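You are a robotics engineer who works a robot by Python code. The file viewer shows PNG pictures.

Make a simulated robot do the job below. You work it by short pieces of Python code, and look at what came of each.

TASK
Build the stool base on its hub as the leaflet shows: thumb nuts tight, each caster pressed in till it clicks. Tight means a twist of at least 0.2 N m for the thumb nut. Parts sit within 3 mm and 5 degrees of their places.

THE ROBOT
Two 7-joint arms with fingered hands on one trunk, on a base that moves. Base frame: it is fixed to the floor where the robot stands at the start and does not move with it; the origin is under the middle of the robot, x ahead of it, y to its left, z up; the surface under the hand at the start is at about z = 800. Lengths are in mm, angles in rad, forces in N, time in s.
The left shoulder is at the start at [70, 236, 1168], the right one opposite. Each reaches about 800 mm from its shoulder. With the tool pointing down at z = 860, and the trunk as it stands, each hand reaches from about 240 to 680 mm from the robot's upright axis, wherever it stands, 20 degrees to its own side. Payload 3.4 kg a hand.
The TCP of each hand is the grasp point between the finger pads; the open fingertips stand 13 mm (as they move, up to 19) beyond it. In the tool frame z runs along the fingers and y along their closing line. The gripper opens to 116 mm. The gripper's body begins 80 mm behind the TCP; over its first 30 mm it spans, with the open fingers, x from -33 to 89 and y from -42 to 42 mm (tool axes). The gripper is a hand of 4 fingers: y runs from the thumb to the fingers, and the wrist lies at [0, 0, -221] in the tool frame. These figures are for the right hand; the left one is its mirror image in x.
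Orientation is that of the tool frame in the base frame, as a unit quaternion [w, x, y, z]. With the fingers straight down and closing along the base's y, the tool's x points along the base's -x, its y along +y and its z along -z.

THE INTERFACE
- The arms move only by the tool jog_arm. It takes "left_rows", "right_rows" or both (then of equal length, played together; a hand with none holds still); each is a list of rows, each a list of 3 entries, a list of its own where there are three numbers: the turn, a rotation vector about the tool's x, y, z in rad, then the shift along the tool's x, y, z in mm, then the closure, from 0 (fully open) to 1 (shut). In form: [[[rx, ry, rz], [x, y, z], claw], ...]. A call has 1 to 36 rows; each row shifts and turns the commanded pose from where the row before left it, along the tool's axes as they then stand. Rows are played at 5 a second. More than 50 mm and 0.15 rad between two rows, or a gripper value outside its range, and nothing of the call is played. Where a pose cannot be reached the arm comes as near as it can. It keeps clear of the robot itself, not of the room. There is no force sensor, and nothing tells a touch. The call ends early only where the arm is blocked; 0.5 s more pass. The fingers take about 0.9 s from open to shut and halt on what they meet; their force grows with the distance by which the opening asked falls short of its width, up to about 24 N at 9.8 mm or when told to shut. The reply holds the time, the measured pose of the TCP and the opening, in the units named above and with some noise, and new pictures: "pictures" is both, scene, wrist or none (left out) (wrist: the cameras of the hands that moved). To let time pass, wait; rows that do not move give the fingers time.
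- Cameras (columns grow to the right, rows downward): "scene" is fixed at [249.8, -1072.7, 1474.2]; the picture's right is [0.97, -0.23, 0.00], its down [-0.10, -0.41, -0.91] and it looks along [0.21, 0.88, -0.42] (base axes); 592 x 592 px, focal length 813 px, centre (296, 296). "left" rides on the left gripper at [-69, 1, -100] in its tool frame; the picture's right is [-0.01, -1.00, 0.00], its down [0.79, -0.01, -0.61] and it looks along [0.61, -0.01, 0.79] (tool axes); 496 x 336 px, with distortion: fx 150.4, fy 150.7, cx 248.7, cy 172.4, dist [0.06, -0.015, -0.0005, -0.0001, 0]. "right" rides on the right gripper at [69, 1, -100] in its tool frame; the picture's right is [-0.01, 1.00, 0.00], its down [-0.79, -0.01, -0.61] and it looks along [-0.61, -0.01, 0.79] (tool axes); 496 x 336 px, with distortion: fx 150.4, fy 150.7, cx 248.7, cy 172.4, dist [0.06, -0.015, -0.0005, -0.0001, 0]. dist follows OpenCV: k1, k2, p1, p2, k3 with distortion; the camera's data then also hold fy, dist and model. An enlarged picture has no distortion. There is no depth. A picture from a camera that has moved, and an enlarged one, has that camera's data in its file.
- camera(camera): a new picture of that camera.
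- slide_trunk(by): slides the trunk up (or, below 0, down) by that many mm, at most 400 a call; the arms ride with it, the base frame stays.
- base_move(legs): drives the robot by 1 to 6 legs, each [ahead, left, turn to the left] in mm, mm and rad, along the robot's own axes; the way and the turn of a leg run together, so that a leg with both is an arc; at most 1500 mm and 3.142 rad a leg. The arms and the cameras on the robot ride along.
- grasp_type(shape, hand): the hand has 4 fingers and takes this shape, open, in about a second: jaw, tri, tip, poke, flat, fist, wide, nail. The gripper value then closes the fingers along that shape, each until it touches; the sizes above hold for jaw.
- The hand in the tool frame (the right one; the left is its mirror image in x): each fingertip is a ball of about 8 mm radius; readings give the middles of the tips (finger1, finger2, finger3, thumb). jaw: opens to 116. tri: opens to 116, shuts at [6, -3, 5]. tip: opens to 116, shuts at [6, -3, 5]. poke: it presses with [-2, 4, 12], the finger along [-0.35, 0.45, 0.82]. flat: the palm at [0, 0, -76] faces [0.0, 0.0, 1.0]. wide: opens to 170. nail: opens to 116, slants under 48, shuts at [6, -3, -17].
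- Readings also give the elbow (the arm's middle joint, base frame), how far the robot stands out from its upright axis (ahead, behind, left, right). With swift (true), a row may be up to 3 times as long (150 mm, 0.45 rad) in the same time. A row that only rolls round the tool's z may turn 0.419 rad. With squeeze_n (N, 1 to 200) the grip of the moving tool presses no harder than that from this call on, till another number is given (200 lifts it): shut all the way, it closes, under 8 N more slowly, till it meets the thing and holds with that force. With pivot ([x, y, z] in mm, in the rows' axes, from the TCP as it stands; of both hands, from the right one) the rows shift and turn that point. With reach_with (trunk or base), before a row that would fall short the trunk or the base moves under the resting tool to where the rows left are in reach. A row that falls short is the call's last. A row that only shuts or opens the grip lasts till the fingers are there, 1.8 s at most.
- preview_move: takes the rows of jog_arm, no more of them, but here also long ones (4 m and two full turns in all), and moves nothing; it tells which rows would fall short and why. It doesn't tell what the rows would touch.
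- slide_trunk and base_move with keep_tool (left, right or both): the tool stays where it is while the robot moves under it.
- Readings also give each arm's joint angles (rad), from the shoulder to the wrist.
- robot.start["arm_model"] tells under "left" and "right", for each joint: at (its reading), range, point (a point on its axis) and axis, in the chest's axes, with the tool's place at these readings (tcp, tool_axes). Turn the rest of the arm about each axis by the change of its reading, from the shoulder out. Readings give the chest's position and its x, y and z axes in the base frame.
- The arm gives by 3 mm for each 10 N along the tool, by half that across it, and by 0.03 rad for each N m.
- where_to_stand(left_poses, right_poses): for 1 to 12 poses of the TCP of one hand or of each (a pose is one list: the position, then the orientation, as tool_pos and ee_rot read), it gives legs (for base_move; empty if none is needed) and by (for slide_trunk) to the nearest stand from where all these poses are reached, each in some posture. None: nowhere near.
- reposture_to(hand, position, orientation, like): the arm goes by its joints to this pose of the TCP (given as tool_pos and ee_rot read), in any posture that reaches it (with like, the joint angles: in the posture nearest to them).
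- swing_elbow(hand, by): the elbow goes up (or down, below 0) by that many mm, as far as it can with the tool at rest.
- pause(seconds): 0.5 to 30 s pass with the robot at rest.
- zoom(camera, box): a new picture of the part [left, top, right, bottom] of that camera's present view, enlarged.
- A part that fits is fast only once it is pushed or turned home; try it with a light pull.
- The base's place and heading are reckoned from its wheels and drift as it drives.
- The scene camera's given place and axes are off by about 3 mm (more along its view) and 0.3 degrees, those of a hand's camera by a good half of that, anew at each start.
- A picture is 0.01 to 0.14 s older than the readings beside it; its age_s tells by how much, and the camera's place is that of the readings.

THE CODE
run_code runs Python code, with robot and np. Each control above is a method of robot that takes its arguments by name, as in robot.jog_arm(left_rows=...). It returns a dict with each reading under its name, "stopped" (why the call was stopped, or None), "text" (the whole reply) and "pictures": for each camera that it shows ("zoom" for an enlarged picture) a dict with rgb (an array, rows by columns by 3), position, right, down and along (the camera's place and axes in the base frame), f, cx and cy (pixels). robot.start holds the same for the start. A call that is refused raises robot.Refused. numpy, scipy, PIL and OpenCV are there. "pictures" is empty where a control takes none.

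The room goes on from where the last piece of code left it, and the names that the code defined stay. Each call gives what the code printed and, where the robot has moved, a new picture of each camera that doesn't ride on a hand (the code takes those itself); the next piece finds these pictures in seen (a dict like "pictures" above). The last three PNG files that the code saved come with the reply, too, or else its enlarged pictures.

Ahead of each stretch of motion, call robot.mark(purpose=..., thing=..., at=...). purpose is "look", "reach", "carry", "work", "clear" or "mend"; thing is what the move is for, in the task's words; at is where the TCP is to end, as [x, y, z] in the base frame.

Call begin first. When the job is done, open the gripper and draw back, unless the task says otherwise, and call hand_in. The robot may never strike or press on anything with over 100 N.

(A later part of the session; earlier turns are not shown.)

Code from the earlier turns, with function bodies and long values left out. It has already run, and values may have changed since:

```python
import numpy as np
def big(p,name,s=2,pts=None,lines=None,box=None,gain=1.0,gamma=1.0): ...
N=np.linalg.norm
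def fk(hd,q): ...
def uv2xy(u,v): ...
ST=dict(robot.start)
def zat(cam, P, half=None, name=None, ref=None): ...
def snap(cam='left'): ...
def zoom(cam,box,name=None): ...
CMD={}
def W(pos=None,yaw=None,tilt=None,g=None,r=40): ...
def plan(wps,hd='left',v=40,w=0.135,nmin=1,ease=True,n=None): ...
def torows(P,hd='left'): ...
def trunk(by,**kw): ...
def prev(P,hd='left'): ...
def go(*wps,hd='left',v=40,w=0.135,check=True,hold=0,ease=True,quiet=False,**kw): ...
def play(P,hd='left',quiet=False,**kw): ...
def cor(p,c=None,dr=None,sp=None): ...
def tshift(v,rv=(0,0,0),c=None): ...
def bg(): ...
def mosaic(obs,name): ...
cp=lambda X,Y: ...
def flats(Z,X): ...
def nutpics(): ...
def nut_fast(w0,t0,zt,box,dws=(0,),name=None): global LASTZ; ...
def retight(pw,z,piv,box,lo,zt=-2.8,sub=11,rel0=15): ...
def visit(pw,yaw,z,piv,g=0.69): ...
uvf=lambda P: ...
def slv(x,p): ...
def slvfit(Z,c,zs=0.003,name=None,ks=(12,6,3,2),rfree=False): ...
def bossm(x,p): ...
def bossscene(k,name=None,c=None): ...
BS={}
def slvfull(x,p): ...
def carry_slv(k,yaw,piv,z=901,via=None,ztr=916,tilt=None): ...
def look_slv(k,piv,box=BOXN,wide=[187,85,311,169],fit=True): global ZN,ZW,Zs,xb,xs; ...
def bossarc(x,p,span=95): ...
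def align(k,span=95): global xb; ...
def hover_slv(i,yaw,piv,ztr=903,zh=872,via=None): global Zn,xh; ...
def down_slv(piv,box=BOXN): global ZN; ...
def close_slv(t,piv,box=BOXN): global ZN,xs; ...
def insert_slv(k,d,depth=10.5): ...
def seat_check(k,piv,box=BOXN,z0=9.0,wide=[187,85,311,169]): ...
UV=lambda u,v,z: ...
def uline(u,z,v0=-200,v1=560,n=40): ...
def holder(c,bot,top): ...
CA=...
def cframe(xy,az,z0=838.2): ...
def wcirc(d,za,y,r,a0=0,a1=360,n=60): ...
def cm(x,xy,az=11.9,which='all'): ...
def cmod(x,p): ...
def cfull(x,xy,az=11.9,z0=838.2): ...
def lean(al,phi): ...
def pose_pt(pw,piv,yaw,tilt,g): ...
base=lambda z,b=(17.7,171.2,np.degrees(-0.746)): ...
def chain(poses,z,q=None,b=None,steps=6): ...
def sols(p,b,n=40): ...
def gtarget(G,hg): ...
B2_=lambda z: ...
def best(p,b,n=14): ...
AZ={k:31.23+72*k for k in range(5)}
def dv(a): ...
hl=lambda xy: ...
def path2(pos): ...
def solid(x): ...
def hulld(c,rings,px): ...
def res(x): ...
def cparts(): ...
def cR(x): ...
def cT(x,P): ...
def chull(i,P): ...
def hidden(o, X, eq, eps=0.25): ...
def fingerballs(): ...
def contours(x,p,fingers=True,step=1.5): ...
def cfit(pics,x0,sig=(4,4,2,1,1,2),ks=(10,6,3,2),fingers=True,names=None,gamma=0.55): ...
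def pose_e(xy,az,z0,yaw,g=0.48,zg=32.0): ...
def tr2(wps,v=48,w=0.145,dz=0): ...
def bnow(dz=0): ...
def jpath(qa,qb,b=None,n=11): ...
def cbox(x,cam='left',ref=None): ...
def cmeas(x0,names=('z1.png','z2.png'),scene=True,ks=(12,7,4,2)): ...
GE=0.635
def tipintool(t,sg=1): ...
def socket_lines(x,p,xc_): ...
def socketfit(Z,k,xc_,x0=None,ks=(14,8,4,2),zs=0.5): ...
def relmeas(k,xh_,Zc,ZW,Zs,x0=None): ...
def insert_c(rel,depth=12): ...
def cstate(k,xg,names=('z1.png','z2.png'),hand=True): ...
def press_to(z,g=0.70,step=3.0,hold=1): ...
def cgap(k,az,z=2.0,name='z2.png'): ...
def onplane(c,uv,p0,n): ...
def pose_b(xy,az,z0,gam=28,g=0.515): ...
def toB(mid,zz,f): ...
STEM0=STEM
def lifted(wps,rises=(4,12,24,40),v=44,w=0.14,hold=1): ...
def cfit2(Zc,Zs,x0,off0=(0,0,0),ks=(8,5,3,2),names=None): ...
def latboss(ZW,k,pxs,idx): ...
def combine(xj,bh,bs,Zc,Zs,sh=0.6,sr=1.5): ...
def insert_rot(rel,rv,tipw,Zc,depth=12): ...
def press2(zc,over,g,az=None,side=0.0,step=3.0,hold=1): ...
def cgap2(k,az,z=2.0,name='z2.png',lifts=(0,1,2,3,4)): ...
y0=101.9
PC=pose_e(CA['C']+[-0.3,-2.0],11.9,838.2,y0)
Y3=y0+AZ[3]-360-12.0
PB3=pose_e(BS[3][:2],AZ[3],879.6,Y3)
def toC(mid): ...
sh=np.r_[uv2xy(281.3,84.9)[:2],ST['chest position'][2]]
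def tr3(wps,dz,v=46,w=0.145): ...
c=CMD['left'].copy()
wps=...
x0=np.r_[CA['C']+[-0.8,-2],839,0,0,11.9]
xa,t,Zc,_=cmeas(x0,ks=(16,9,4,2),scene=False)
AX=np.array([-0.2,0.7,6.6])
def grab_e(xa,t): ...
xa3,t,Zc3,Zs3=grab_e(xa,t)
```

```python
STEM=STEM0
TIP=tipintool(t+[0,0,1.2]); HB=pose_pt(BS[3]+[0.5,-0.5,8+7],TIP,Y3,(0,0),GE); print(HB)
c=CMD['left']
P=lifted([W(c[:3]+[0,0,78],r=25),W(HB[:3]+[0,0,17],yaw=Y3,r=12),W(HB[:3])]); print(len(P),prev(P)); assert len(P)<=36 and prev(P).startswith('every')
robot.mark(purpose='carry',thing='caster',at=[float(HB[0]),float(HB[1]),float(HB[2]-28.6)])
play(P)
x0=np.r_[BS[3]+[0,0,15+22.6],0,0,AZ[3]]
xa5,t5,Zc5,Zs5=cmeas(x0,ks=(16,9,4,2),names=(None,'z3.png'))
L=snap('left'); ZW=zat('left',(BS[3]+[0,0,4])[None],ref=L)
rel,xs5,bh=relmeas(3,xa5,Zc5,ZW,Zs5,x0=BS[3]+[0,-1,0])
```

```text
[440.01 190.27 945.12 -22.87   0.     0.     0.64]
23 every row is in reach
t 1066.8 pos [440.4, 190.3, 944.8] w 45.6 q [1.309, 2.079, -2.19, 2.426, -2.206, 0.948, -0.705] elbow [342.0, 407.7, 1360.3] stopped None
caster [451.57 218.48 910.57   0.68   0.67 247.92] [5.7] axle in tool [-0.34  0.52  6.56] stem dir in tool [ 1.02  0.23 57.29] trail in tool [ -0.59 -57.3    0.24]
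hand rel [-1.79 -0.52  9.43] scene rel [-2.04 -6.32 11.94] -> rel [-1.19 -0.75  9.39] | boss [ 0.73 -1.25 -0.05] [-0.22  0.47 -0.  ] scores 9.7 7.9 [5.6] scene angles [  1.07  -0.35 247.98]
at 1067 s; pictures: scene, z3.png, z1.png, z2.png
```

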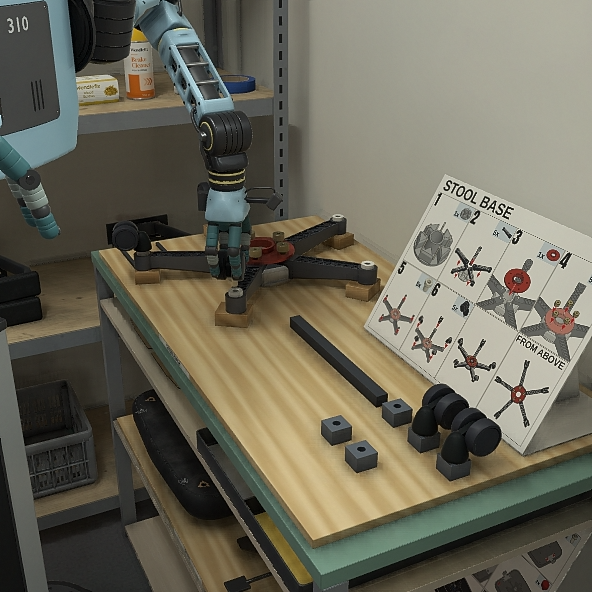

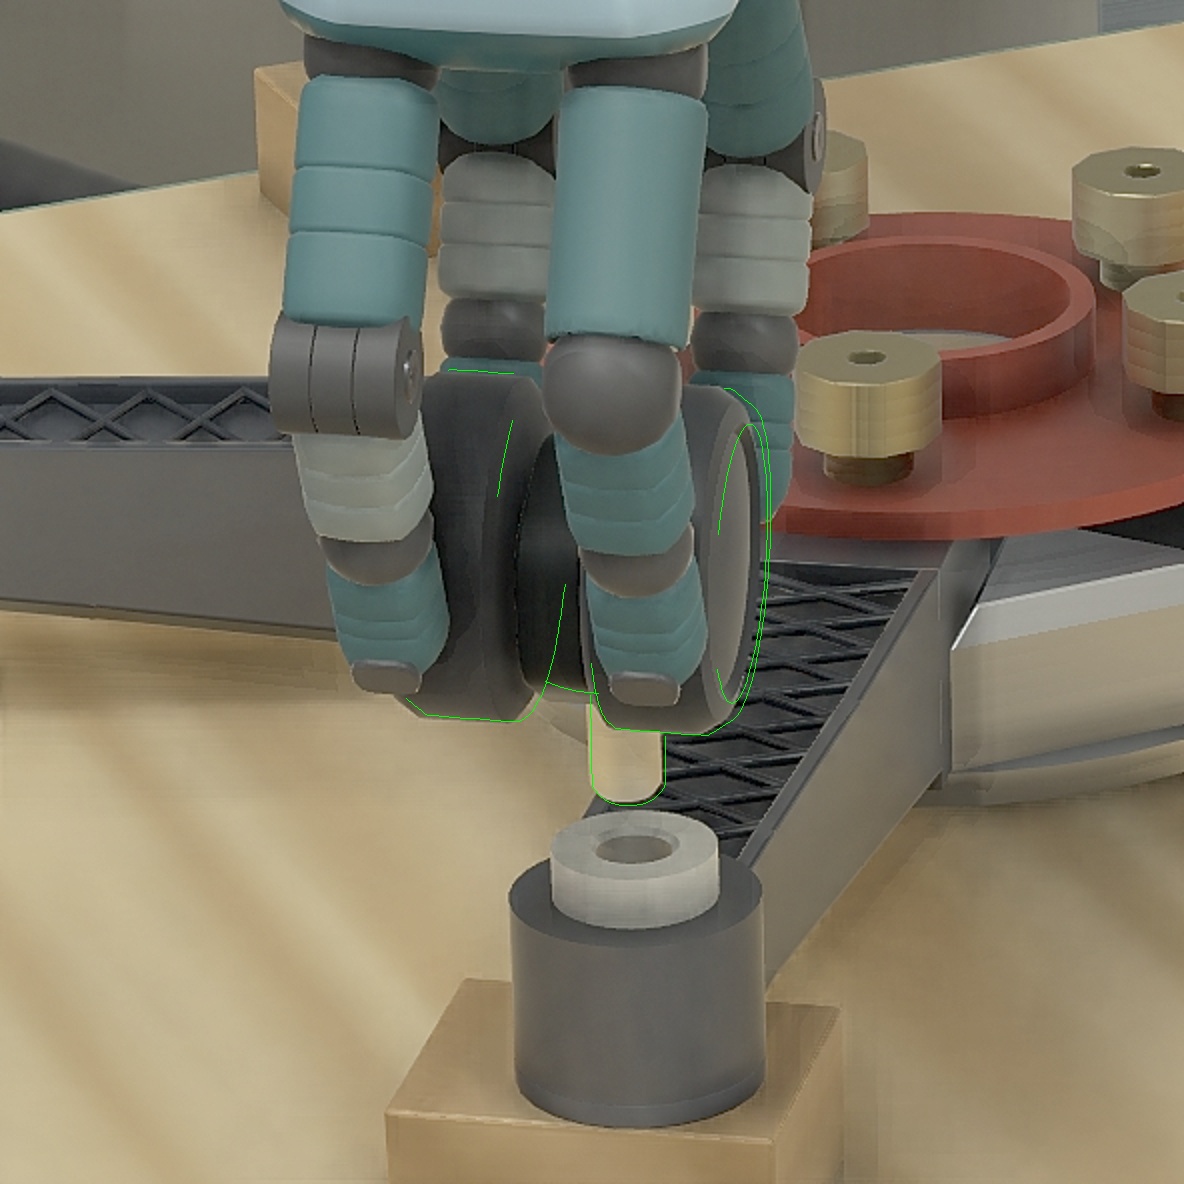

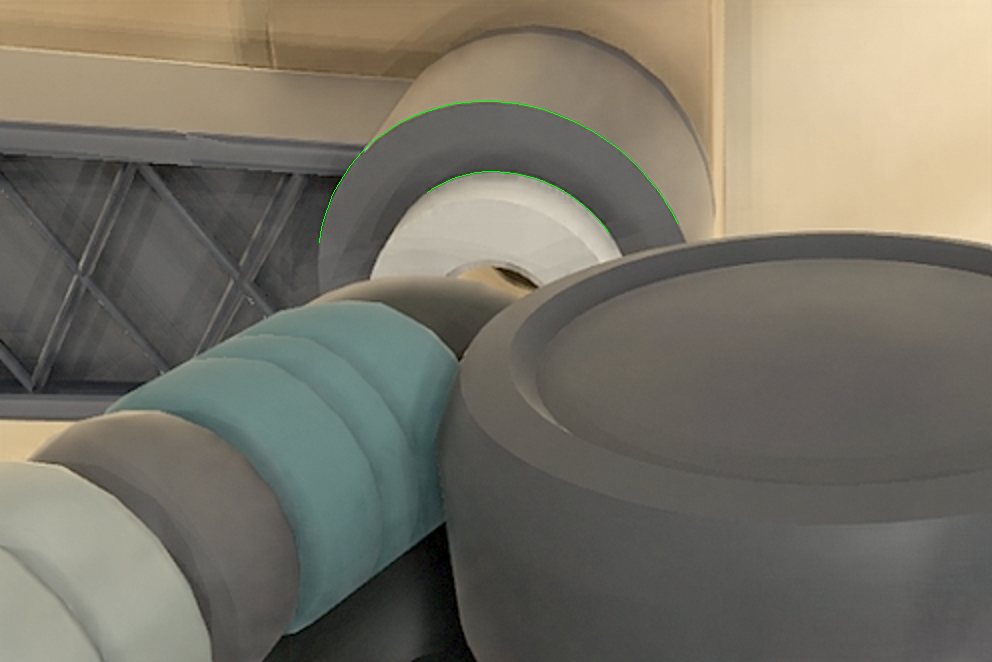

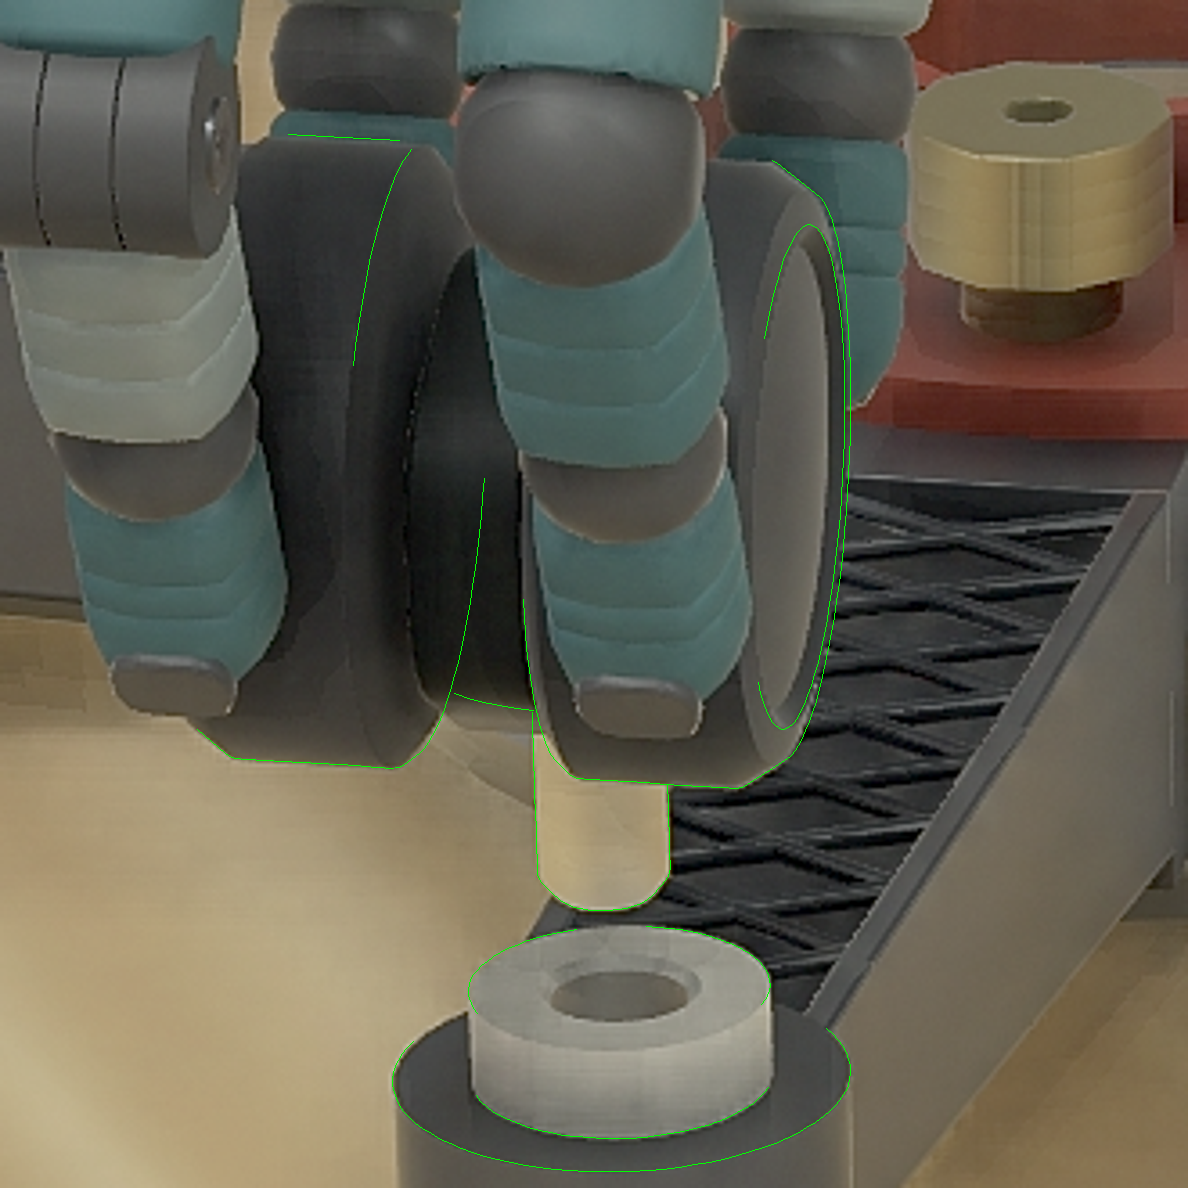

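```python
zseat=insert_c(rel); print(zseat)
def handgap(k,xg):
    xh_,t,Zc,_=cmeas(xg,names=(None,None),scene=False); L=snap('left'); ZW=zat('left',(BS[k]+[0,0,4])[None],ref=L)
    b,s1,l1=socketfit(ZW,k,xh_,bh,ks=(10,6,4,2)); d_=b-cor(ZW)['position']; e=xh_[:3]-b-[0,0,8]
    big(cor(ZW),'z1.png',2,gamma=0.6,lines=l1); print('hand: base minus sleeve top',e,'score %.1f'%s1); return e,xh_,ZW
g_,lf,xg,Zg=cgap2(3,AZ[3]+0.6,z=10.6,lifts=(0,))
e,xh_,ZW=handgap(3,np.r_[bh[:2],878.6+10.6,0.6,0.6,AZ[3]+0.6])
```

```text
t 1068.5 pos [441.8, 190.7, 924.6] w 45.6 q [1.232, 1.974, -2.196, 2.361, -2.258, 0.857, -0.611] elbow [371.9, 396.5, 1357.1] stopped None
913.1327171471121
gap 10.65 side 1.92 | leg lift 0.21 side 0.25 (score 8.7) angles [  1.08   0.47 250.75] score [3.7] | cmd z 923.7 read z 924.6
caster [451.98 218.15 889.58   1.37   0.52 248.01] [5.7] axle in tool [-0.28  0.51  6.6 ] stem dir in tool [ 1.11  1.02 57.28] trail in tool [ -0.58 -57.29   1.03]
hand: base minus sleeve top [ 0.37 -0.78 12.7 ] score 9.8
at 1068 s; pictures: scene, z2.png, z1.png
```

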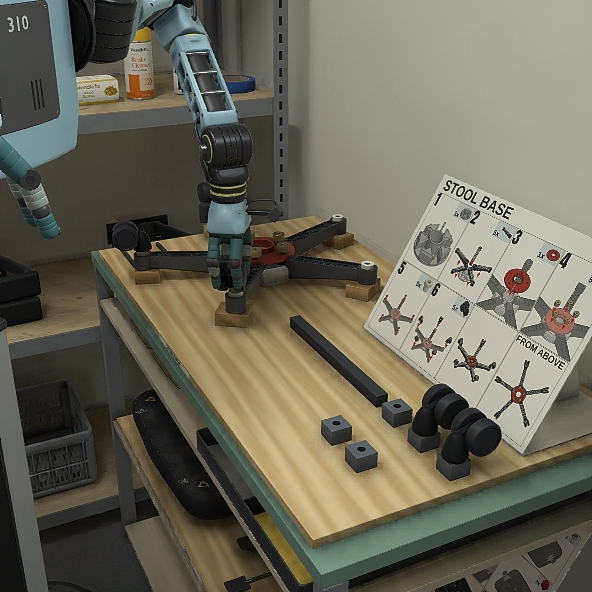

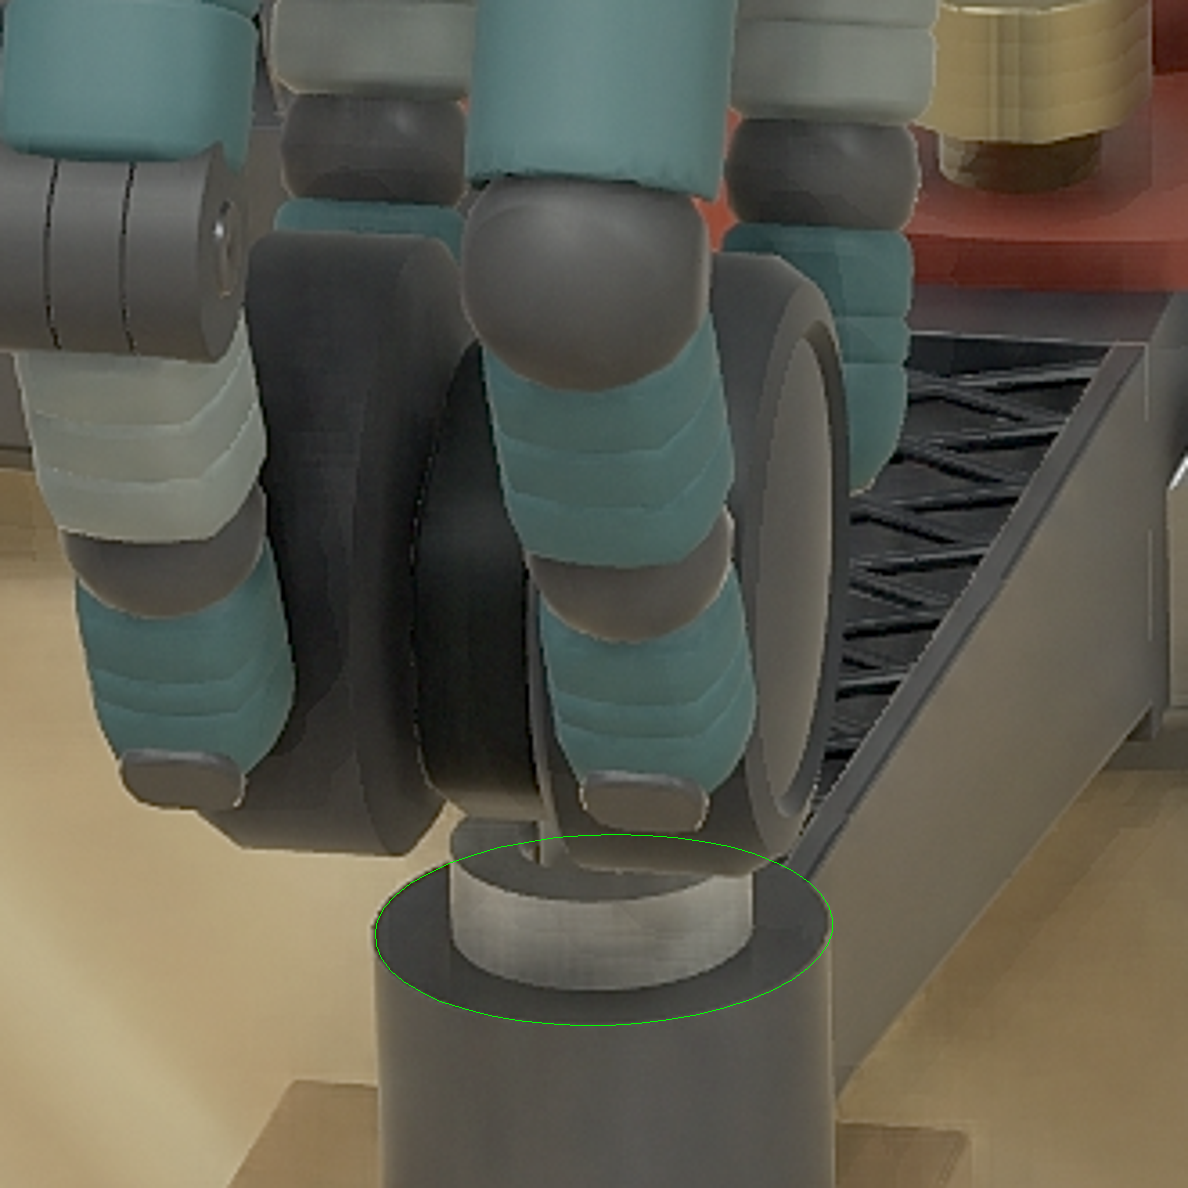

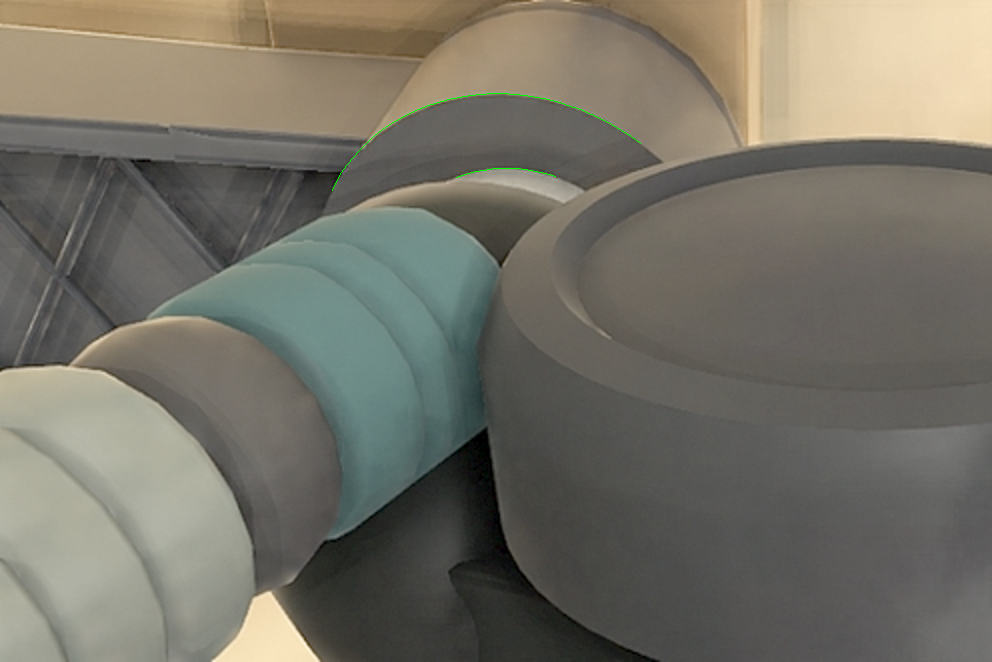

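```python
XY0=CMD['left'][:2].copy(); zc=913.4
robot.mark(purpose='work',thing='caster',at=[float(XY0[0]),float(XY0[1]),zc])
press2(zc,12.5,0.70)
g_,lf,xg,Zg=cgap2(3,AZ[3]+0.6,z=1.2,lifts=(0,)); ZG3a=Zg
e,xh_,ZW=handgap(3,np.r_[bh[:2],878.6+1.2,0.6,0.6,AZ[3]+0.6])
```

```text
t 1070.4 pos [438.6, 188.7, 913.2] w 44.8 q [1.15, 1.904, -2.162, 2.325, -2.297, 0.801, -0.539] elbow [387.7, 388.6, 1356.3] stopped None
[[-18.6, 31.4, 3.7], [19.0, 31.5, 3.5], [18.8, -29.3, 4.0], [-18.4, -27.4, 3.4]]
gap 1.28 side 3.14 | leg lift 0.04 side 0.55 (score 6.7) angles [  1.3    1.67 251.73] score [4.4] | cmd z 900.9 read z 913.2
caster [452.09 219.89 879.82   1.35   0.35 247.74] [5.6] axle in tool [-0.4   1.81  4.6 ] stem dir in tool [ 1.29  0.59 57.28] trail in tool [ -0.5  -57.29   0.61]
hand: base minus sleeve top [-0.28  0.32  1.39] score 8.9
at 1070 s; pictures: scene, z2.png, z1.png
```

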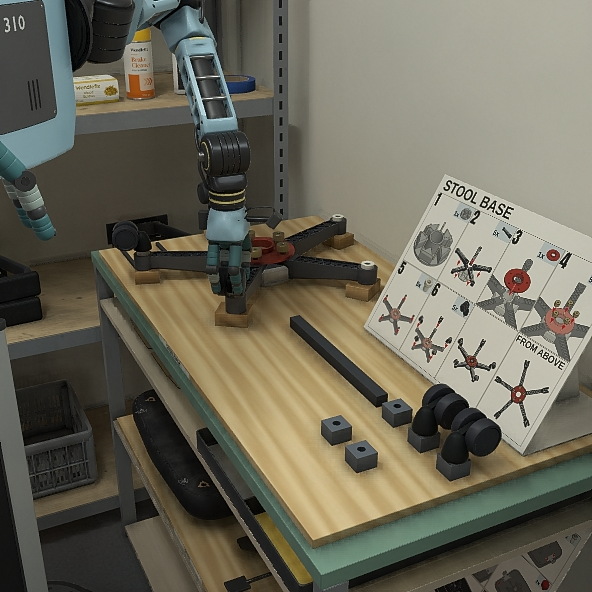

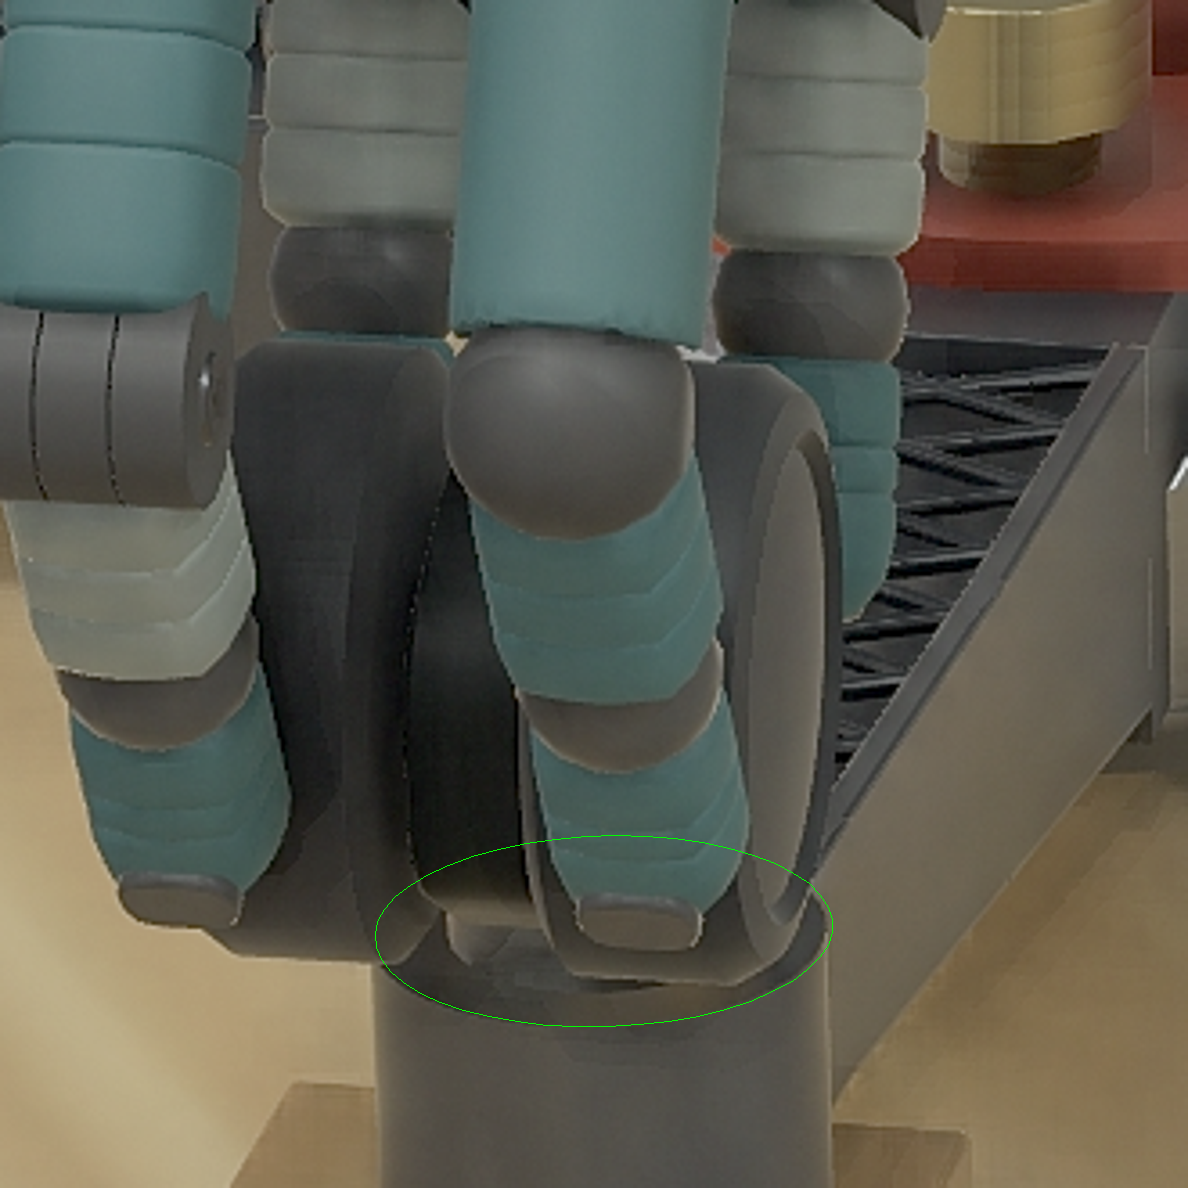

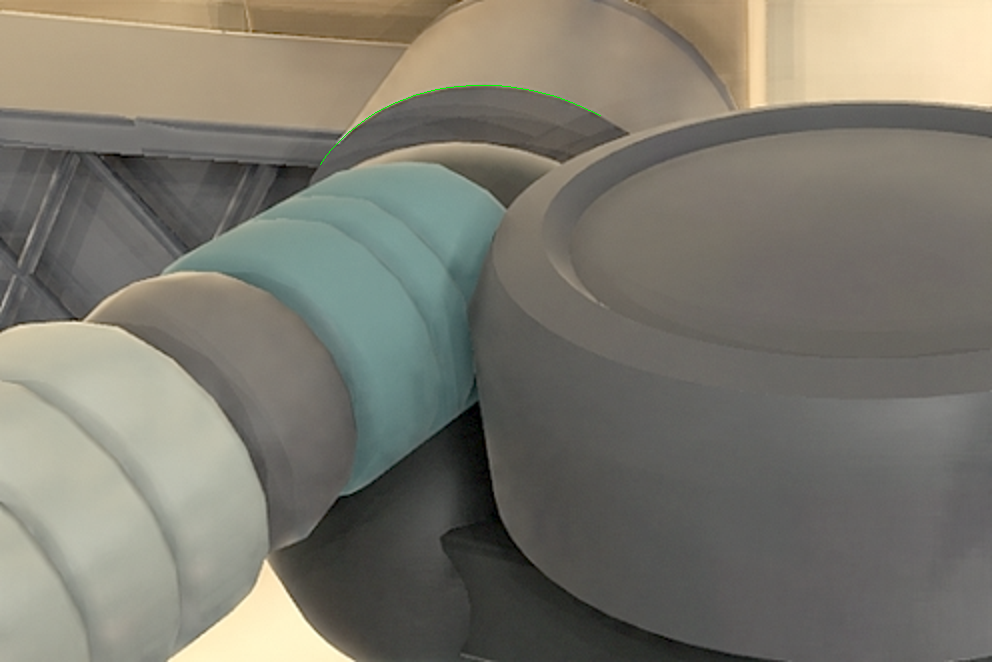

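```python
press2(914.0,-6.0,0.70,step=4.0)
g_,lf,xg,Zg=cgap2(3,AZ[3]+0.6,z=1.2)
e,xh_,ZW=handgap(3,np.r_[bh[:2],878.6+2.2,0.6,0.6,AZ[3]+0.6])
```

```text
t 1072.0 pos [440.6, 190.4, 916.8] w 44.7 q [1.138, 1.932, -2.14, 2.344, -2.271, 0.803, -0.567] elbow [381.8, 393.2, 1362.7] stopped None
[[-18.6, 31.4, 3.7], [19.0, 31.5, 3.5], [18.8, -29.3, 4.0], [-18.4, -27.4, 3.4]]
gap 3.39 side 1.99 | leg lift 0.59 side 0.30 (score 7.8) angles [  1.5    0.34 250.63] score [3.2] | cmd z 920.0 read z 916.8
caster [452.66 219.48 881.02  -0.7    1.21 247.82] [5.8] axle in tool [-0.27  1.65  6.5 ] stem dir in tool [ 0.99 -0.79 57.29] trail in tool [ -0.47 -57.29  -0.78]
hand: base minus sleeve top [-0.07  0.08  2.35] score 9.2
at 1072 s; pictures: scene, z2.png, z1.png
```

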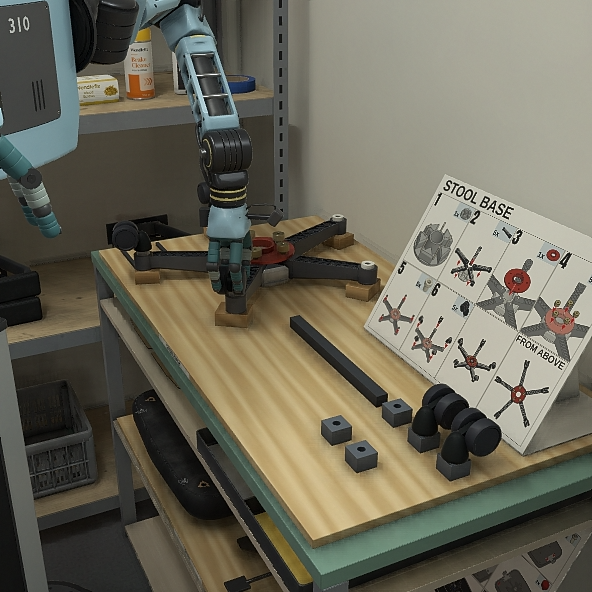

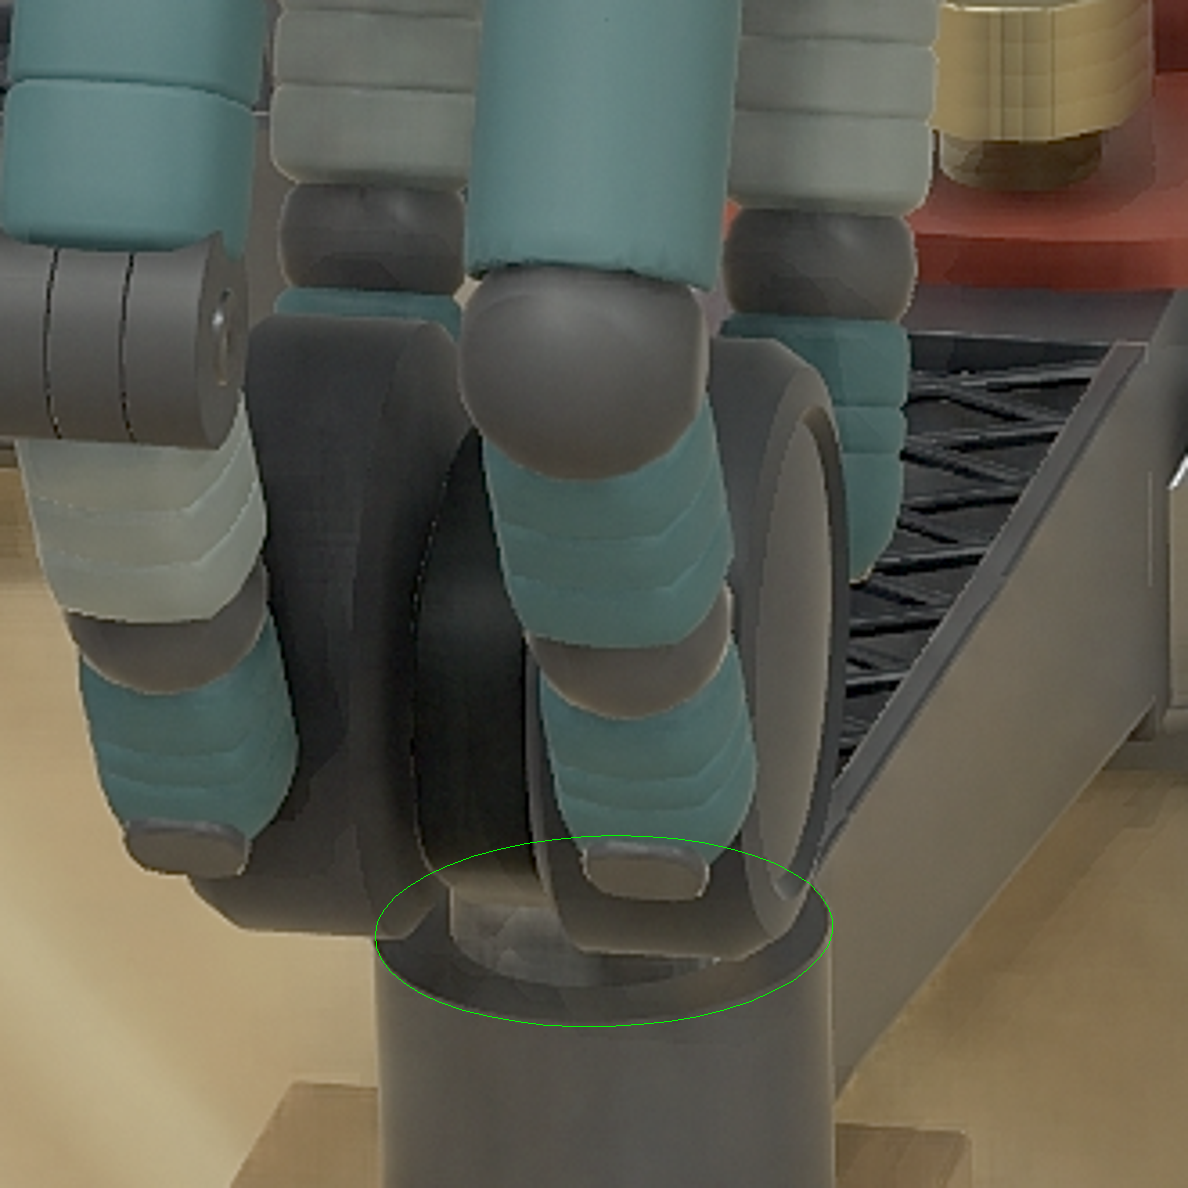

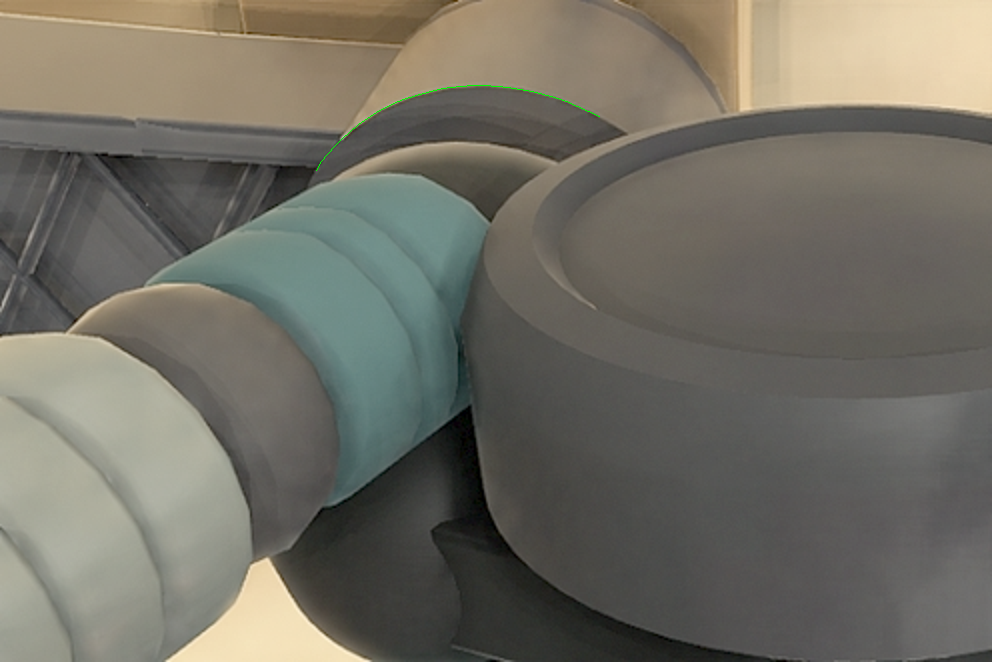

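```python
xh_,t,Zc,_=cmeas(xh_,names=('z1.png',None),scene=False)
Za_=zoom('left',[190,105,306,183]); big(Za_,'z2.png',2,gamma=0.55)
big(Zg,'z3.png',2,gamma=0.55)
print(ST['left_ee_rot'],CMD['left'])
```

```text
caster [452.73 219.44 881.09  -0.73   1.15 247.8 ] [5.7] axle in tool [-0.31  1.64  6.42] stem dir in tool [ 0.93 -0.8  57.29] trail in tool [ -0.44 -57.29  -0.8 ]
[0.0, 0.196, 0.981, -0.004] [441.2  191.02 920.   -22.87   0.     0.     0.7 ]
at 1072 s; pictures: z1.png, z2.png, z3.png
```

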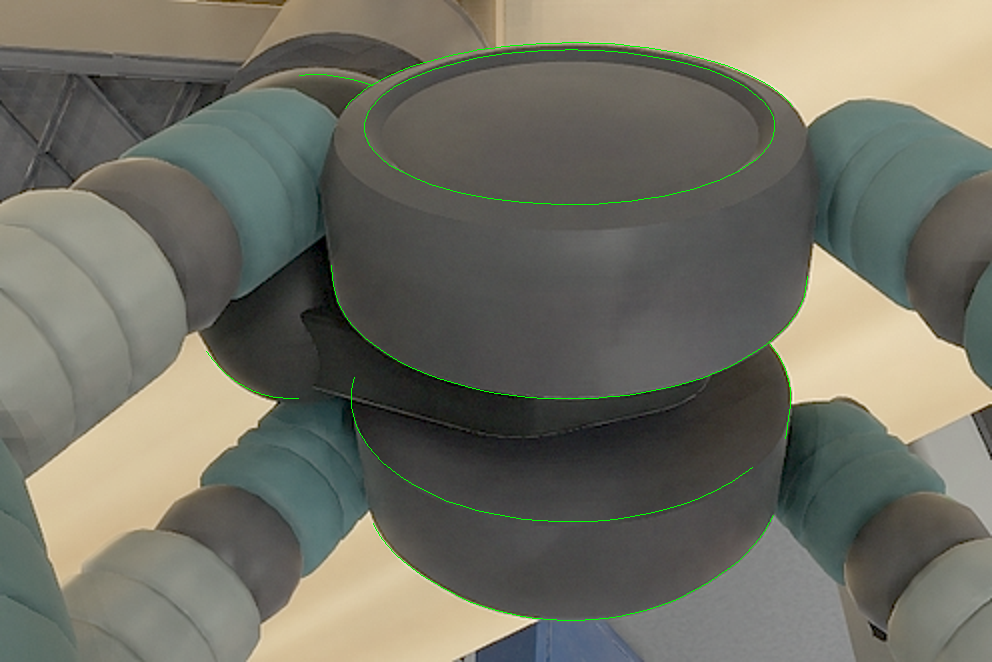

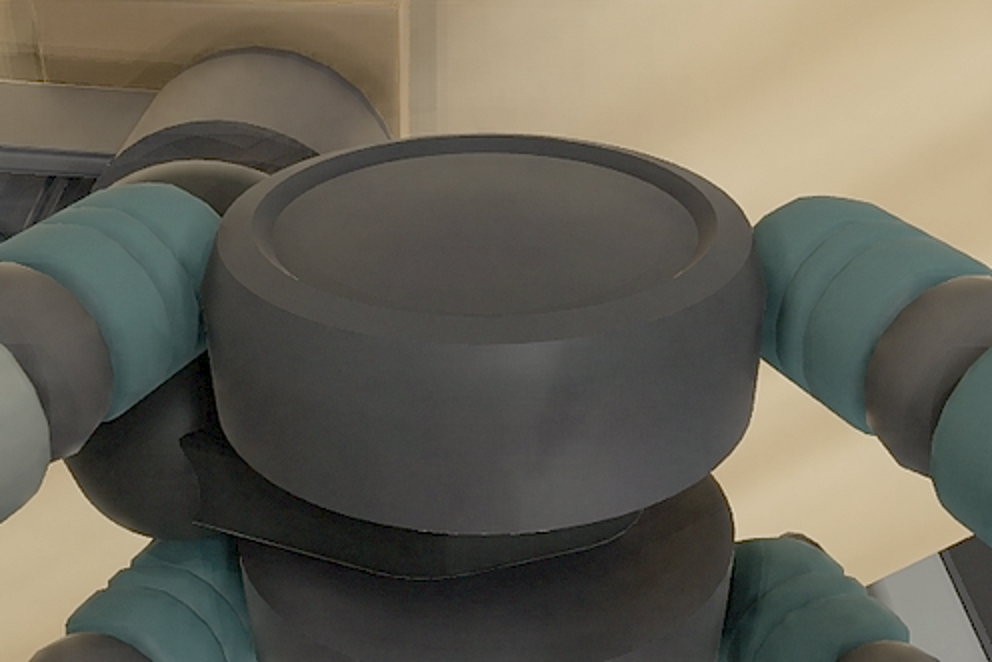

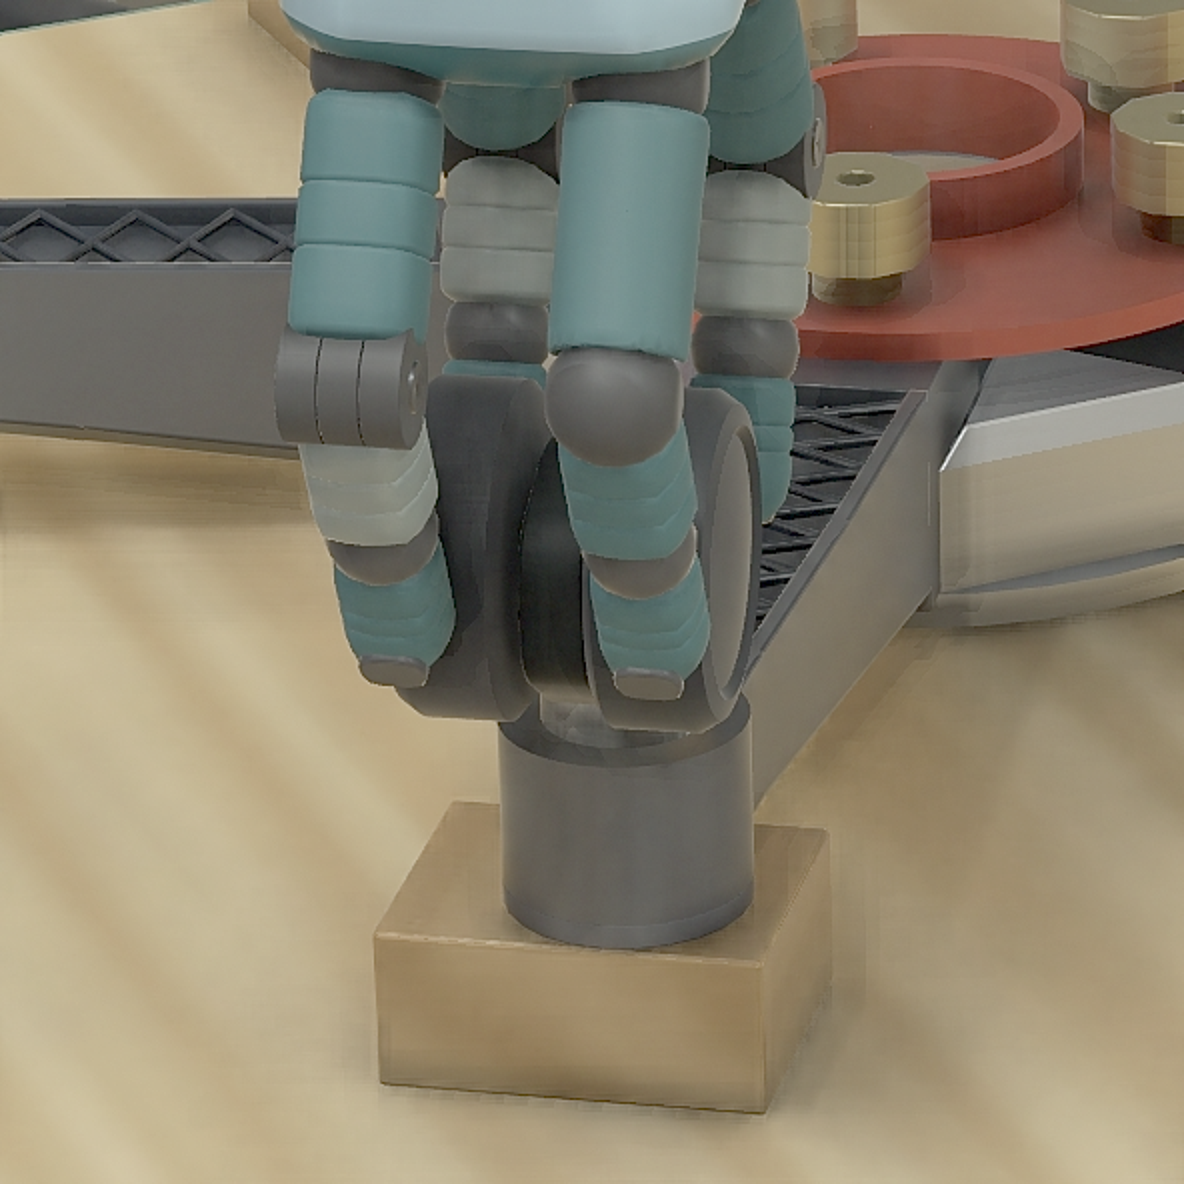

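```python
ZG3b=Zg
press2(914.0,7.0,0.70,step=3.5)
g_,lf,xg,Zg=cgap2(3,AZ[3]+0.6,z=1.2,lifts=(0,))
xh_,t,Zc,_=cmeas(xh_,names=('z1.png',None),scene=False); print(ST['left_ee_rot'])
```

```text
t 1073.0 pos [440.9, 190.4, 914.8] w 44.8 q [1.134, 1.918, -2.145, 2.328, -2.276, 0.787, -0.559] elbow [384.4, 393.0, 1363.0] stopped None
[[-18.6, 31.4, 3.7], [19.0, 31.5, 3.5], [18.6, -28.2, 4.5], [-18.4, -27.4, 3.4]]
gap 3.05 side 2.41 | leg lift 0.05 side 0.04 (score 7.6) angles [  1.19   0.69 251.07] score [3.9] | cmd z 907.0 read z 914.8
caster [452.37 219.61 880.41  -0.72   1.25 247.91] [5.8] axle in tool [-0.33  1.92  5.14] stem dir in tool [ 1.24 -0.67 57.28] trail in tool [ -0.45 -57.29  -0.66]
[0.003, 0.195, 0.981, -0.005]
at 1073 s; pictures: scene, z2.png, z1.png
```

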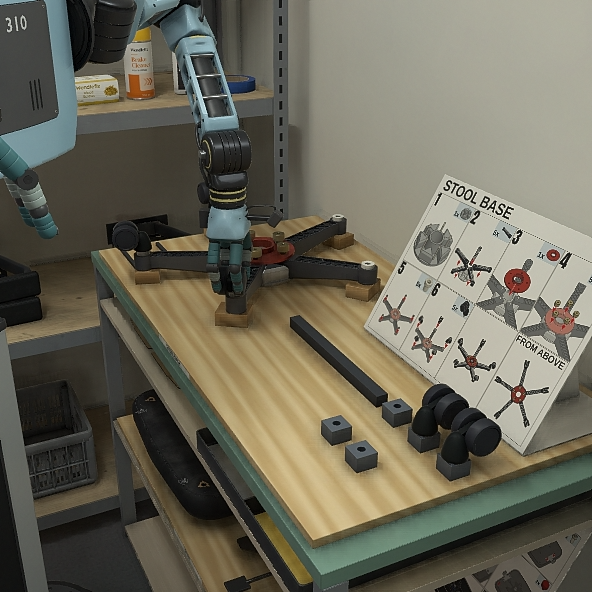

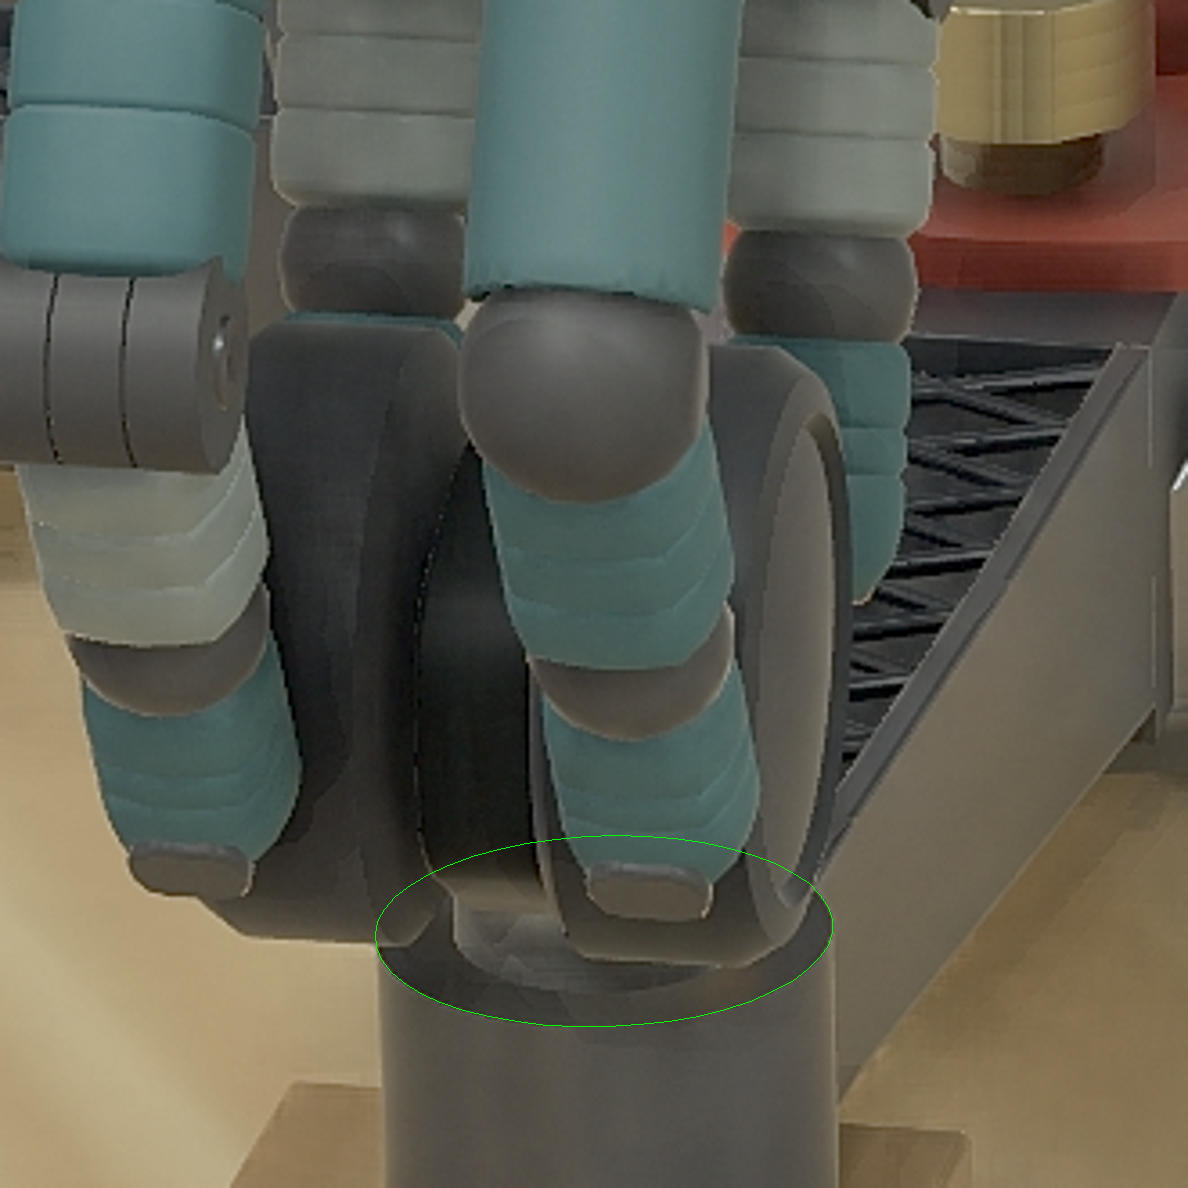

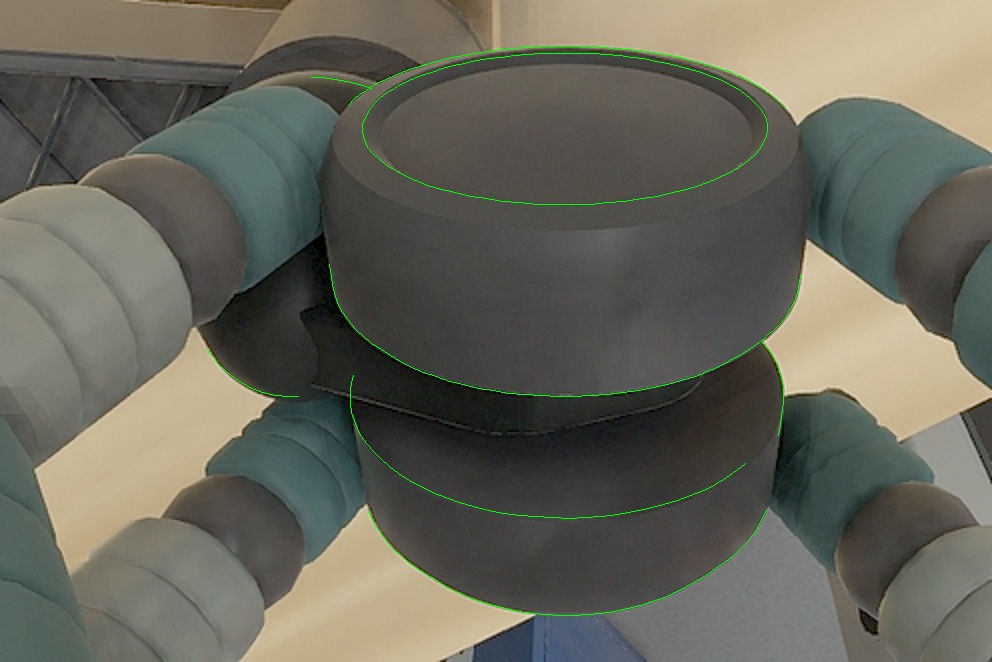

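```python
robot.mark(purpose='clear',thing='caster',at=[float(XY0[0]),float(XY0[1]),965.0])
c=CMD['left'].copy(); play(np.array([np.r_[XY0,z,c[3:6],g] for z,g in ((911.0,0.70),(915.0,0.70),(915.0,0.47))]))
xh_,t,Zc,_=cmeas(xh_,names=('z1.png',None),scene=False); print(ST['left_fingertips'])
c=CMD['left'].copy(); DT=115
PD=pose_e(CA['D']+[-0.6,-1.8],11.9,838.2,y0); Y4=y0+AZ[4]-360-12.1; PB4=pose_e(BS[4][:2],AZ[4],879.6,Y4); up=np.array([0,0,DT])
wps=[W(c[:3]+[0,0,46],r=16),W(UV(560,-60,1000),yaw=40,r=80),W(PD[:3]+[0,0,36]+up,yaw=y0,r=0)]
print(tr2(wps)); print(tr2(wps+[W(PD[:3]+up,r=0),W(PD[:3]+up+[0,0,80],r=30),W(UV(650,70,962)+up,yaw=Y4+10,r=70),W(PB4[:3]+up+[0,0,45],yaw=Y4,r=10),W(PB4[:3]+up-[0,0,12])]))
```

```text
t 1074.5 pos [440.4, 189.9, 915.1] w 60.9 q [1.133, 1.918, -2.14, 2.339, -2.283, 0.805, -0.55] elbow [384.4, 393.0, 1363.0] stopped None
caster [451.57 219.28 879.74  -1.07   1.26 247.94] [6.3] axle in tool [-0.33  1.97  5.57] stem dir in tool [ 0.91 -1.6  57.27] trail in tool [ -0.54 -57.28  -1.59]
[[-18.5, 39.0, 4.5], [18.9, 38.2, 4.7], [19.2, -39.2, 4.7], [-17.8, -38.4, 4.6]]
(16, 'every row is in reach')
(31, 'every row is in reach')
at 1075 s; pictures: scene, z1.png
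```

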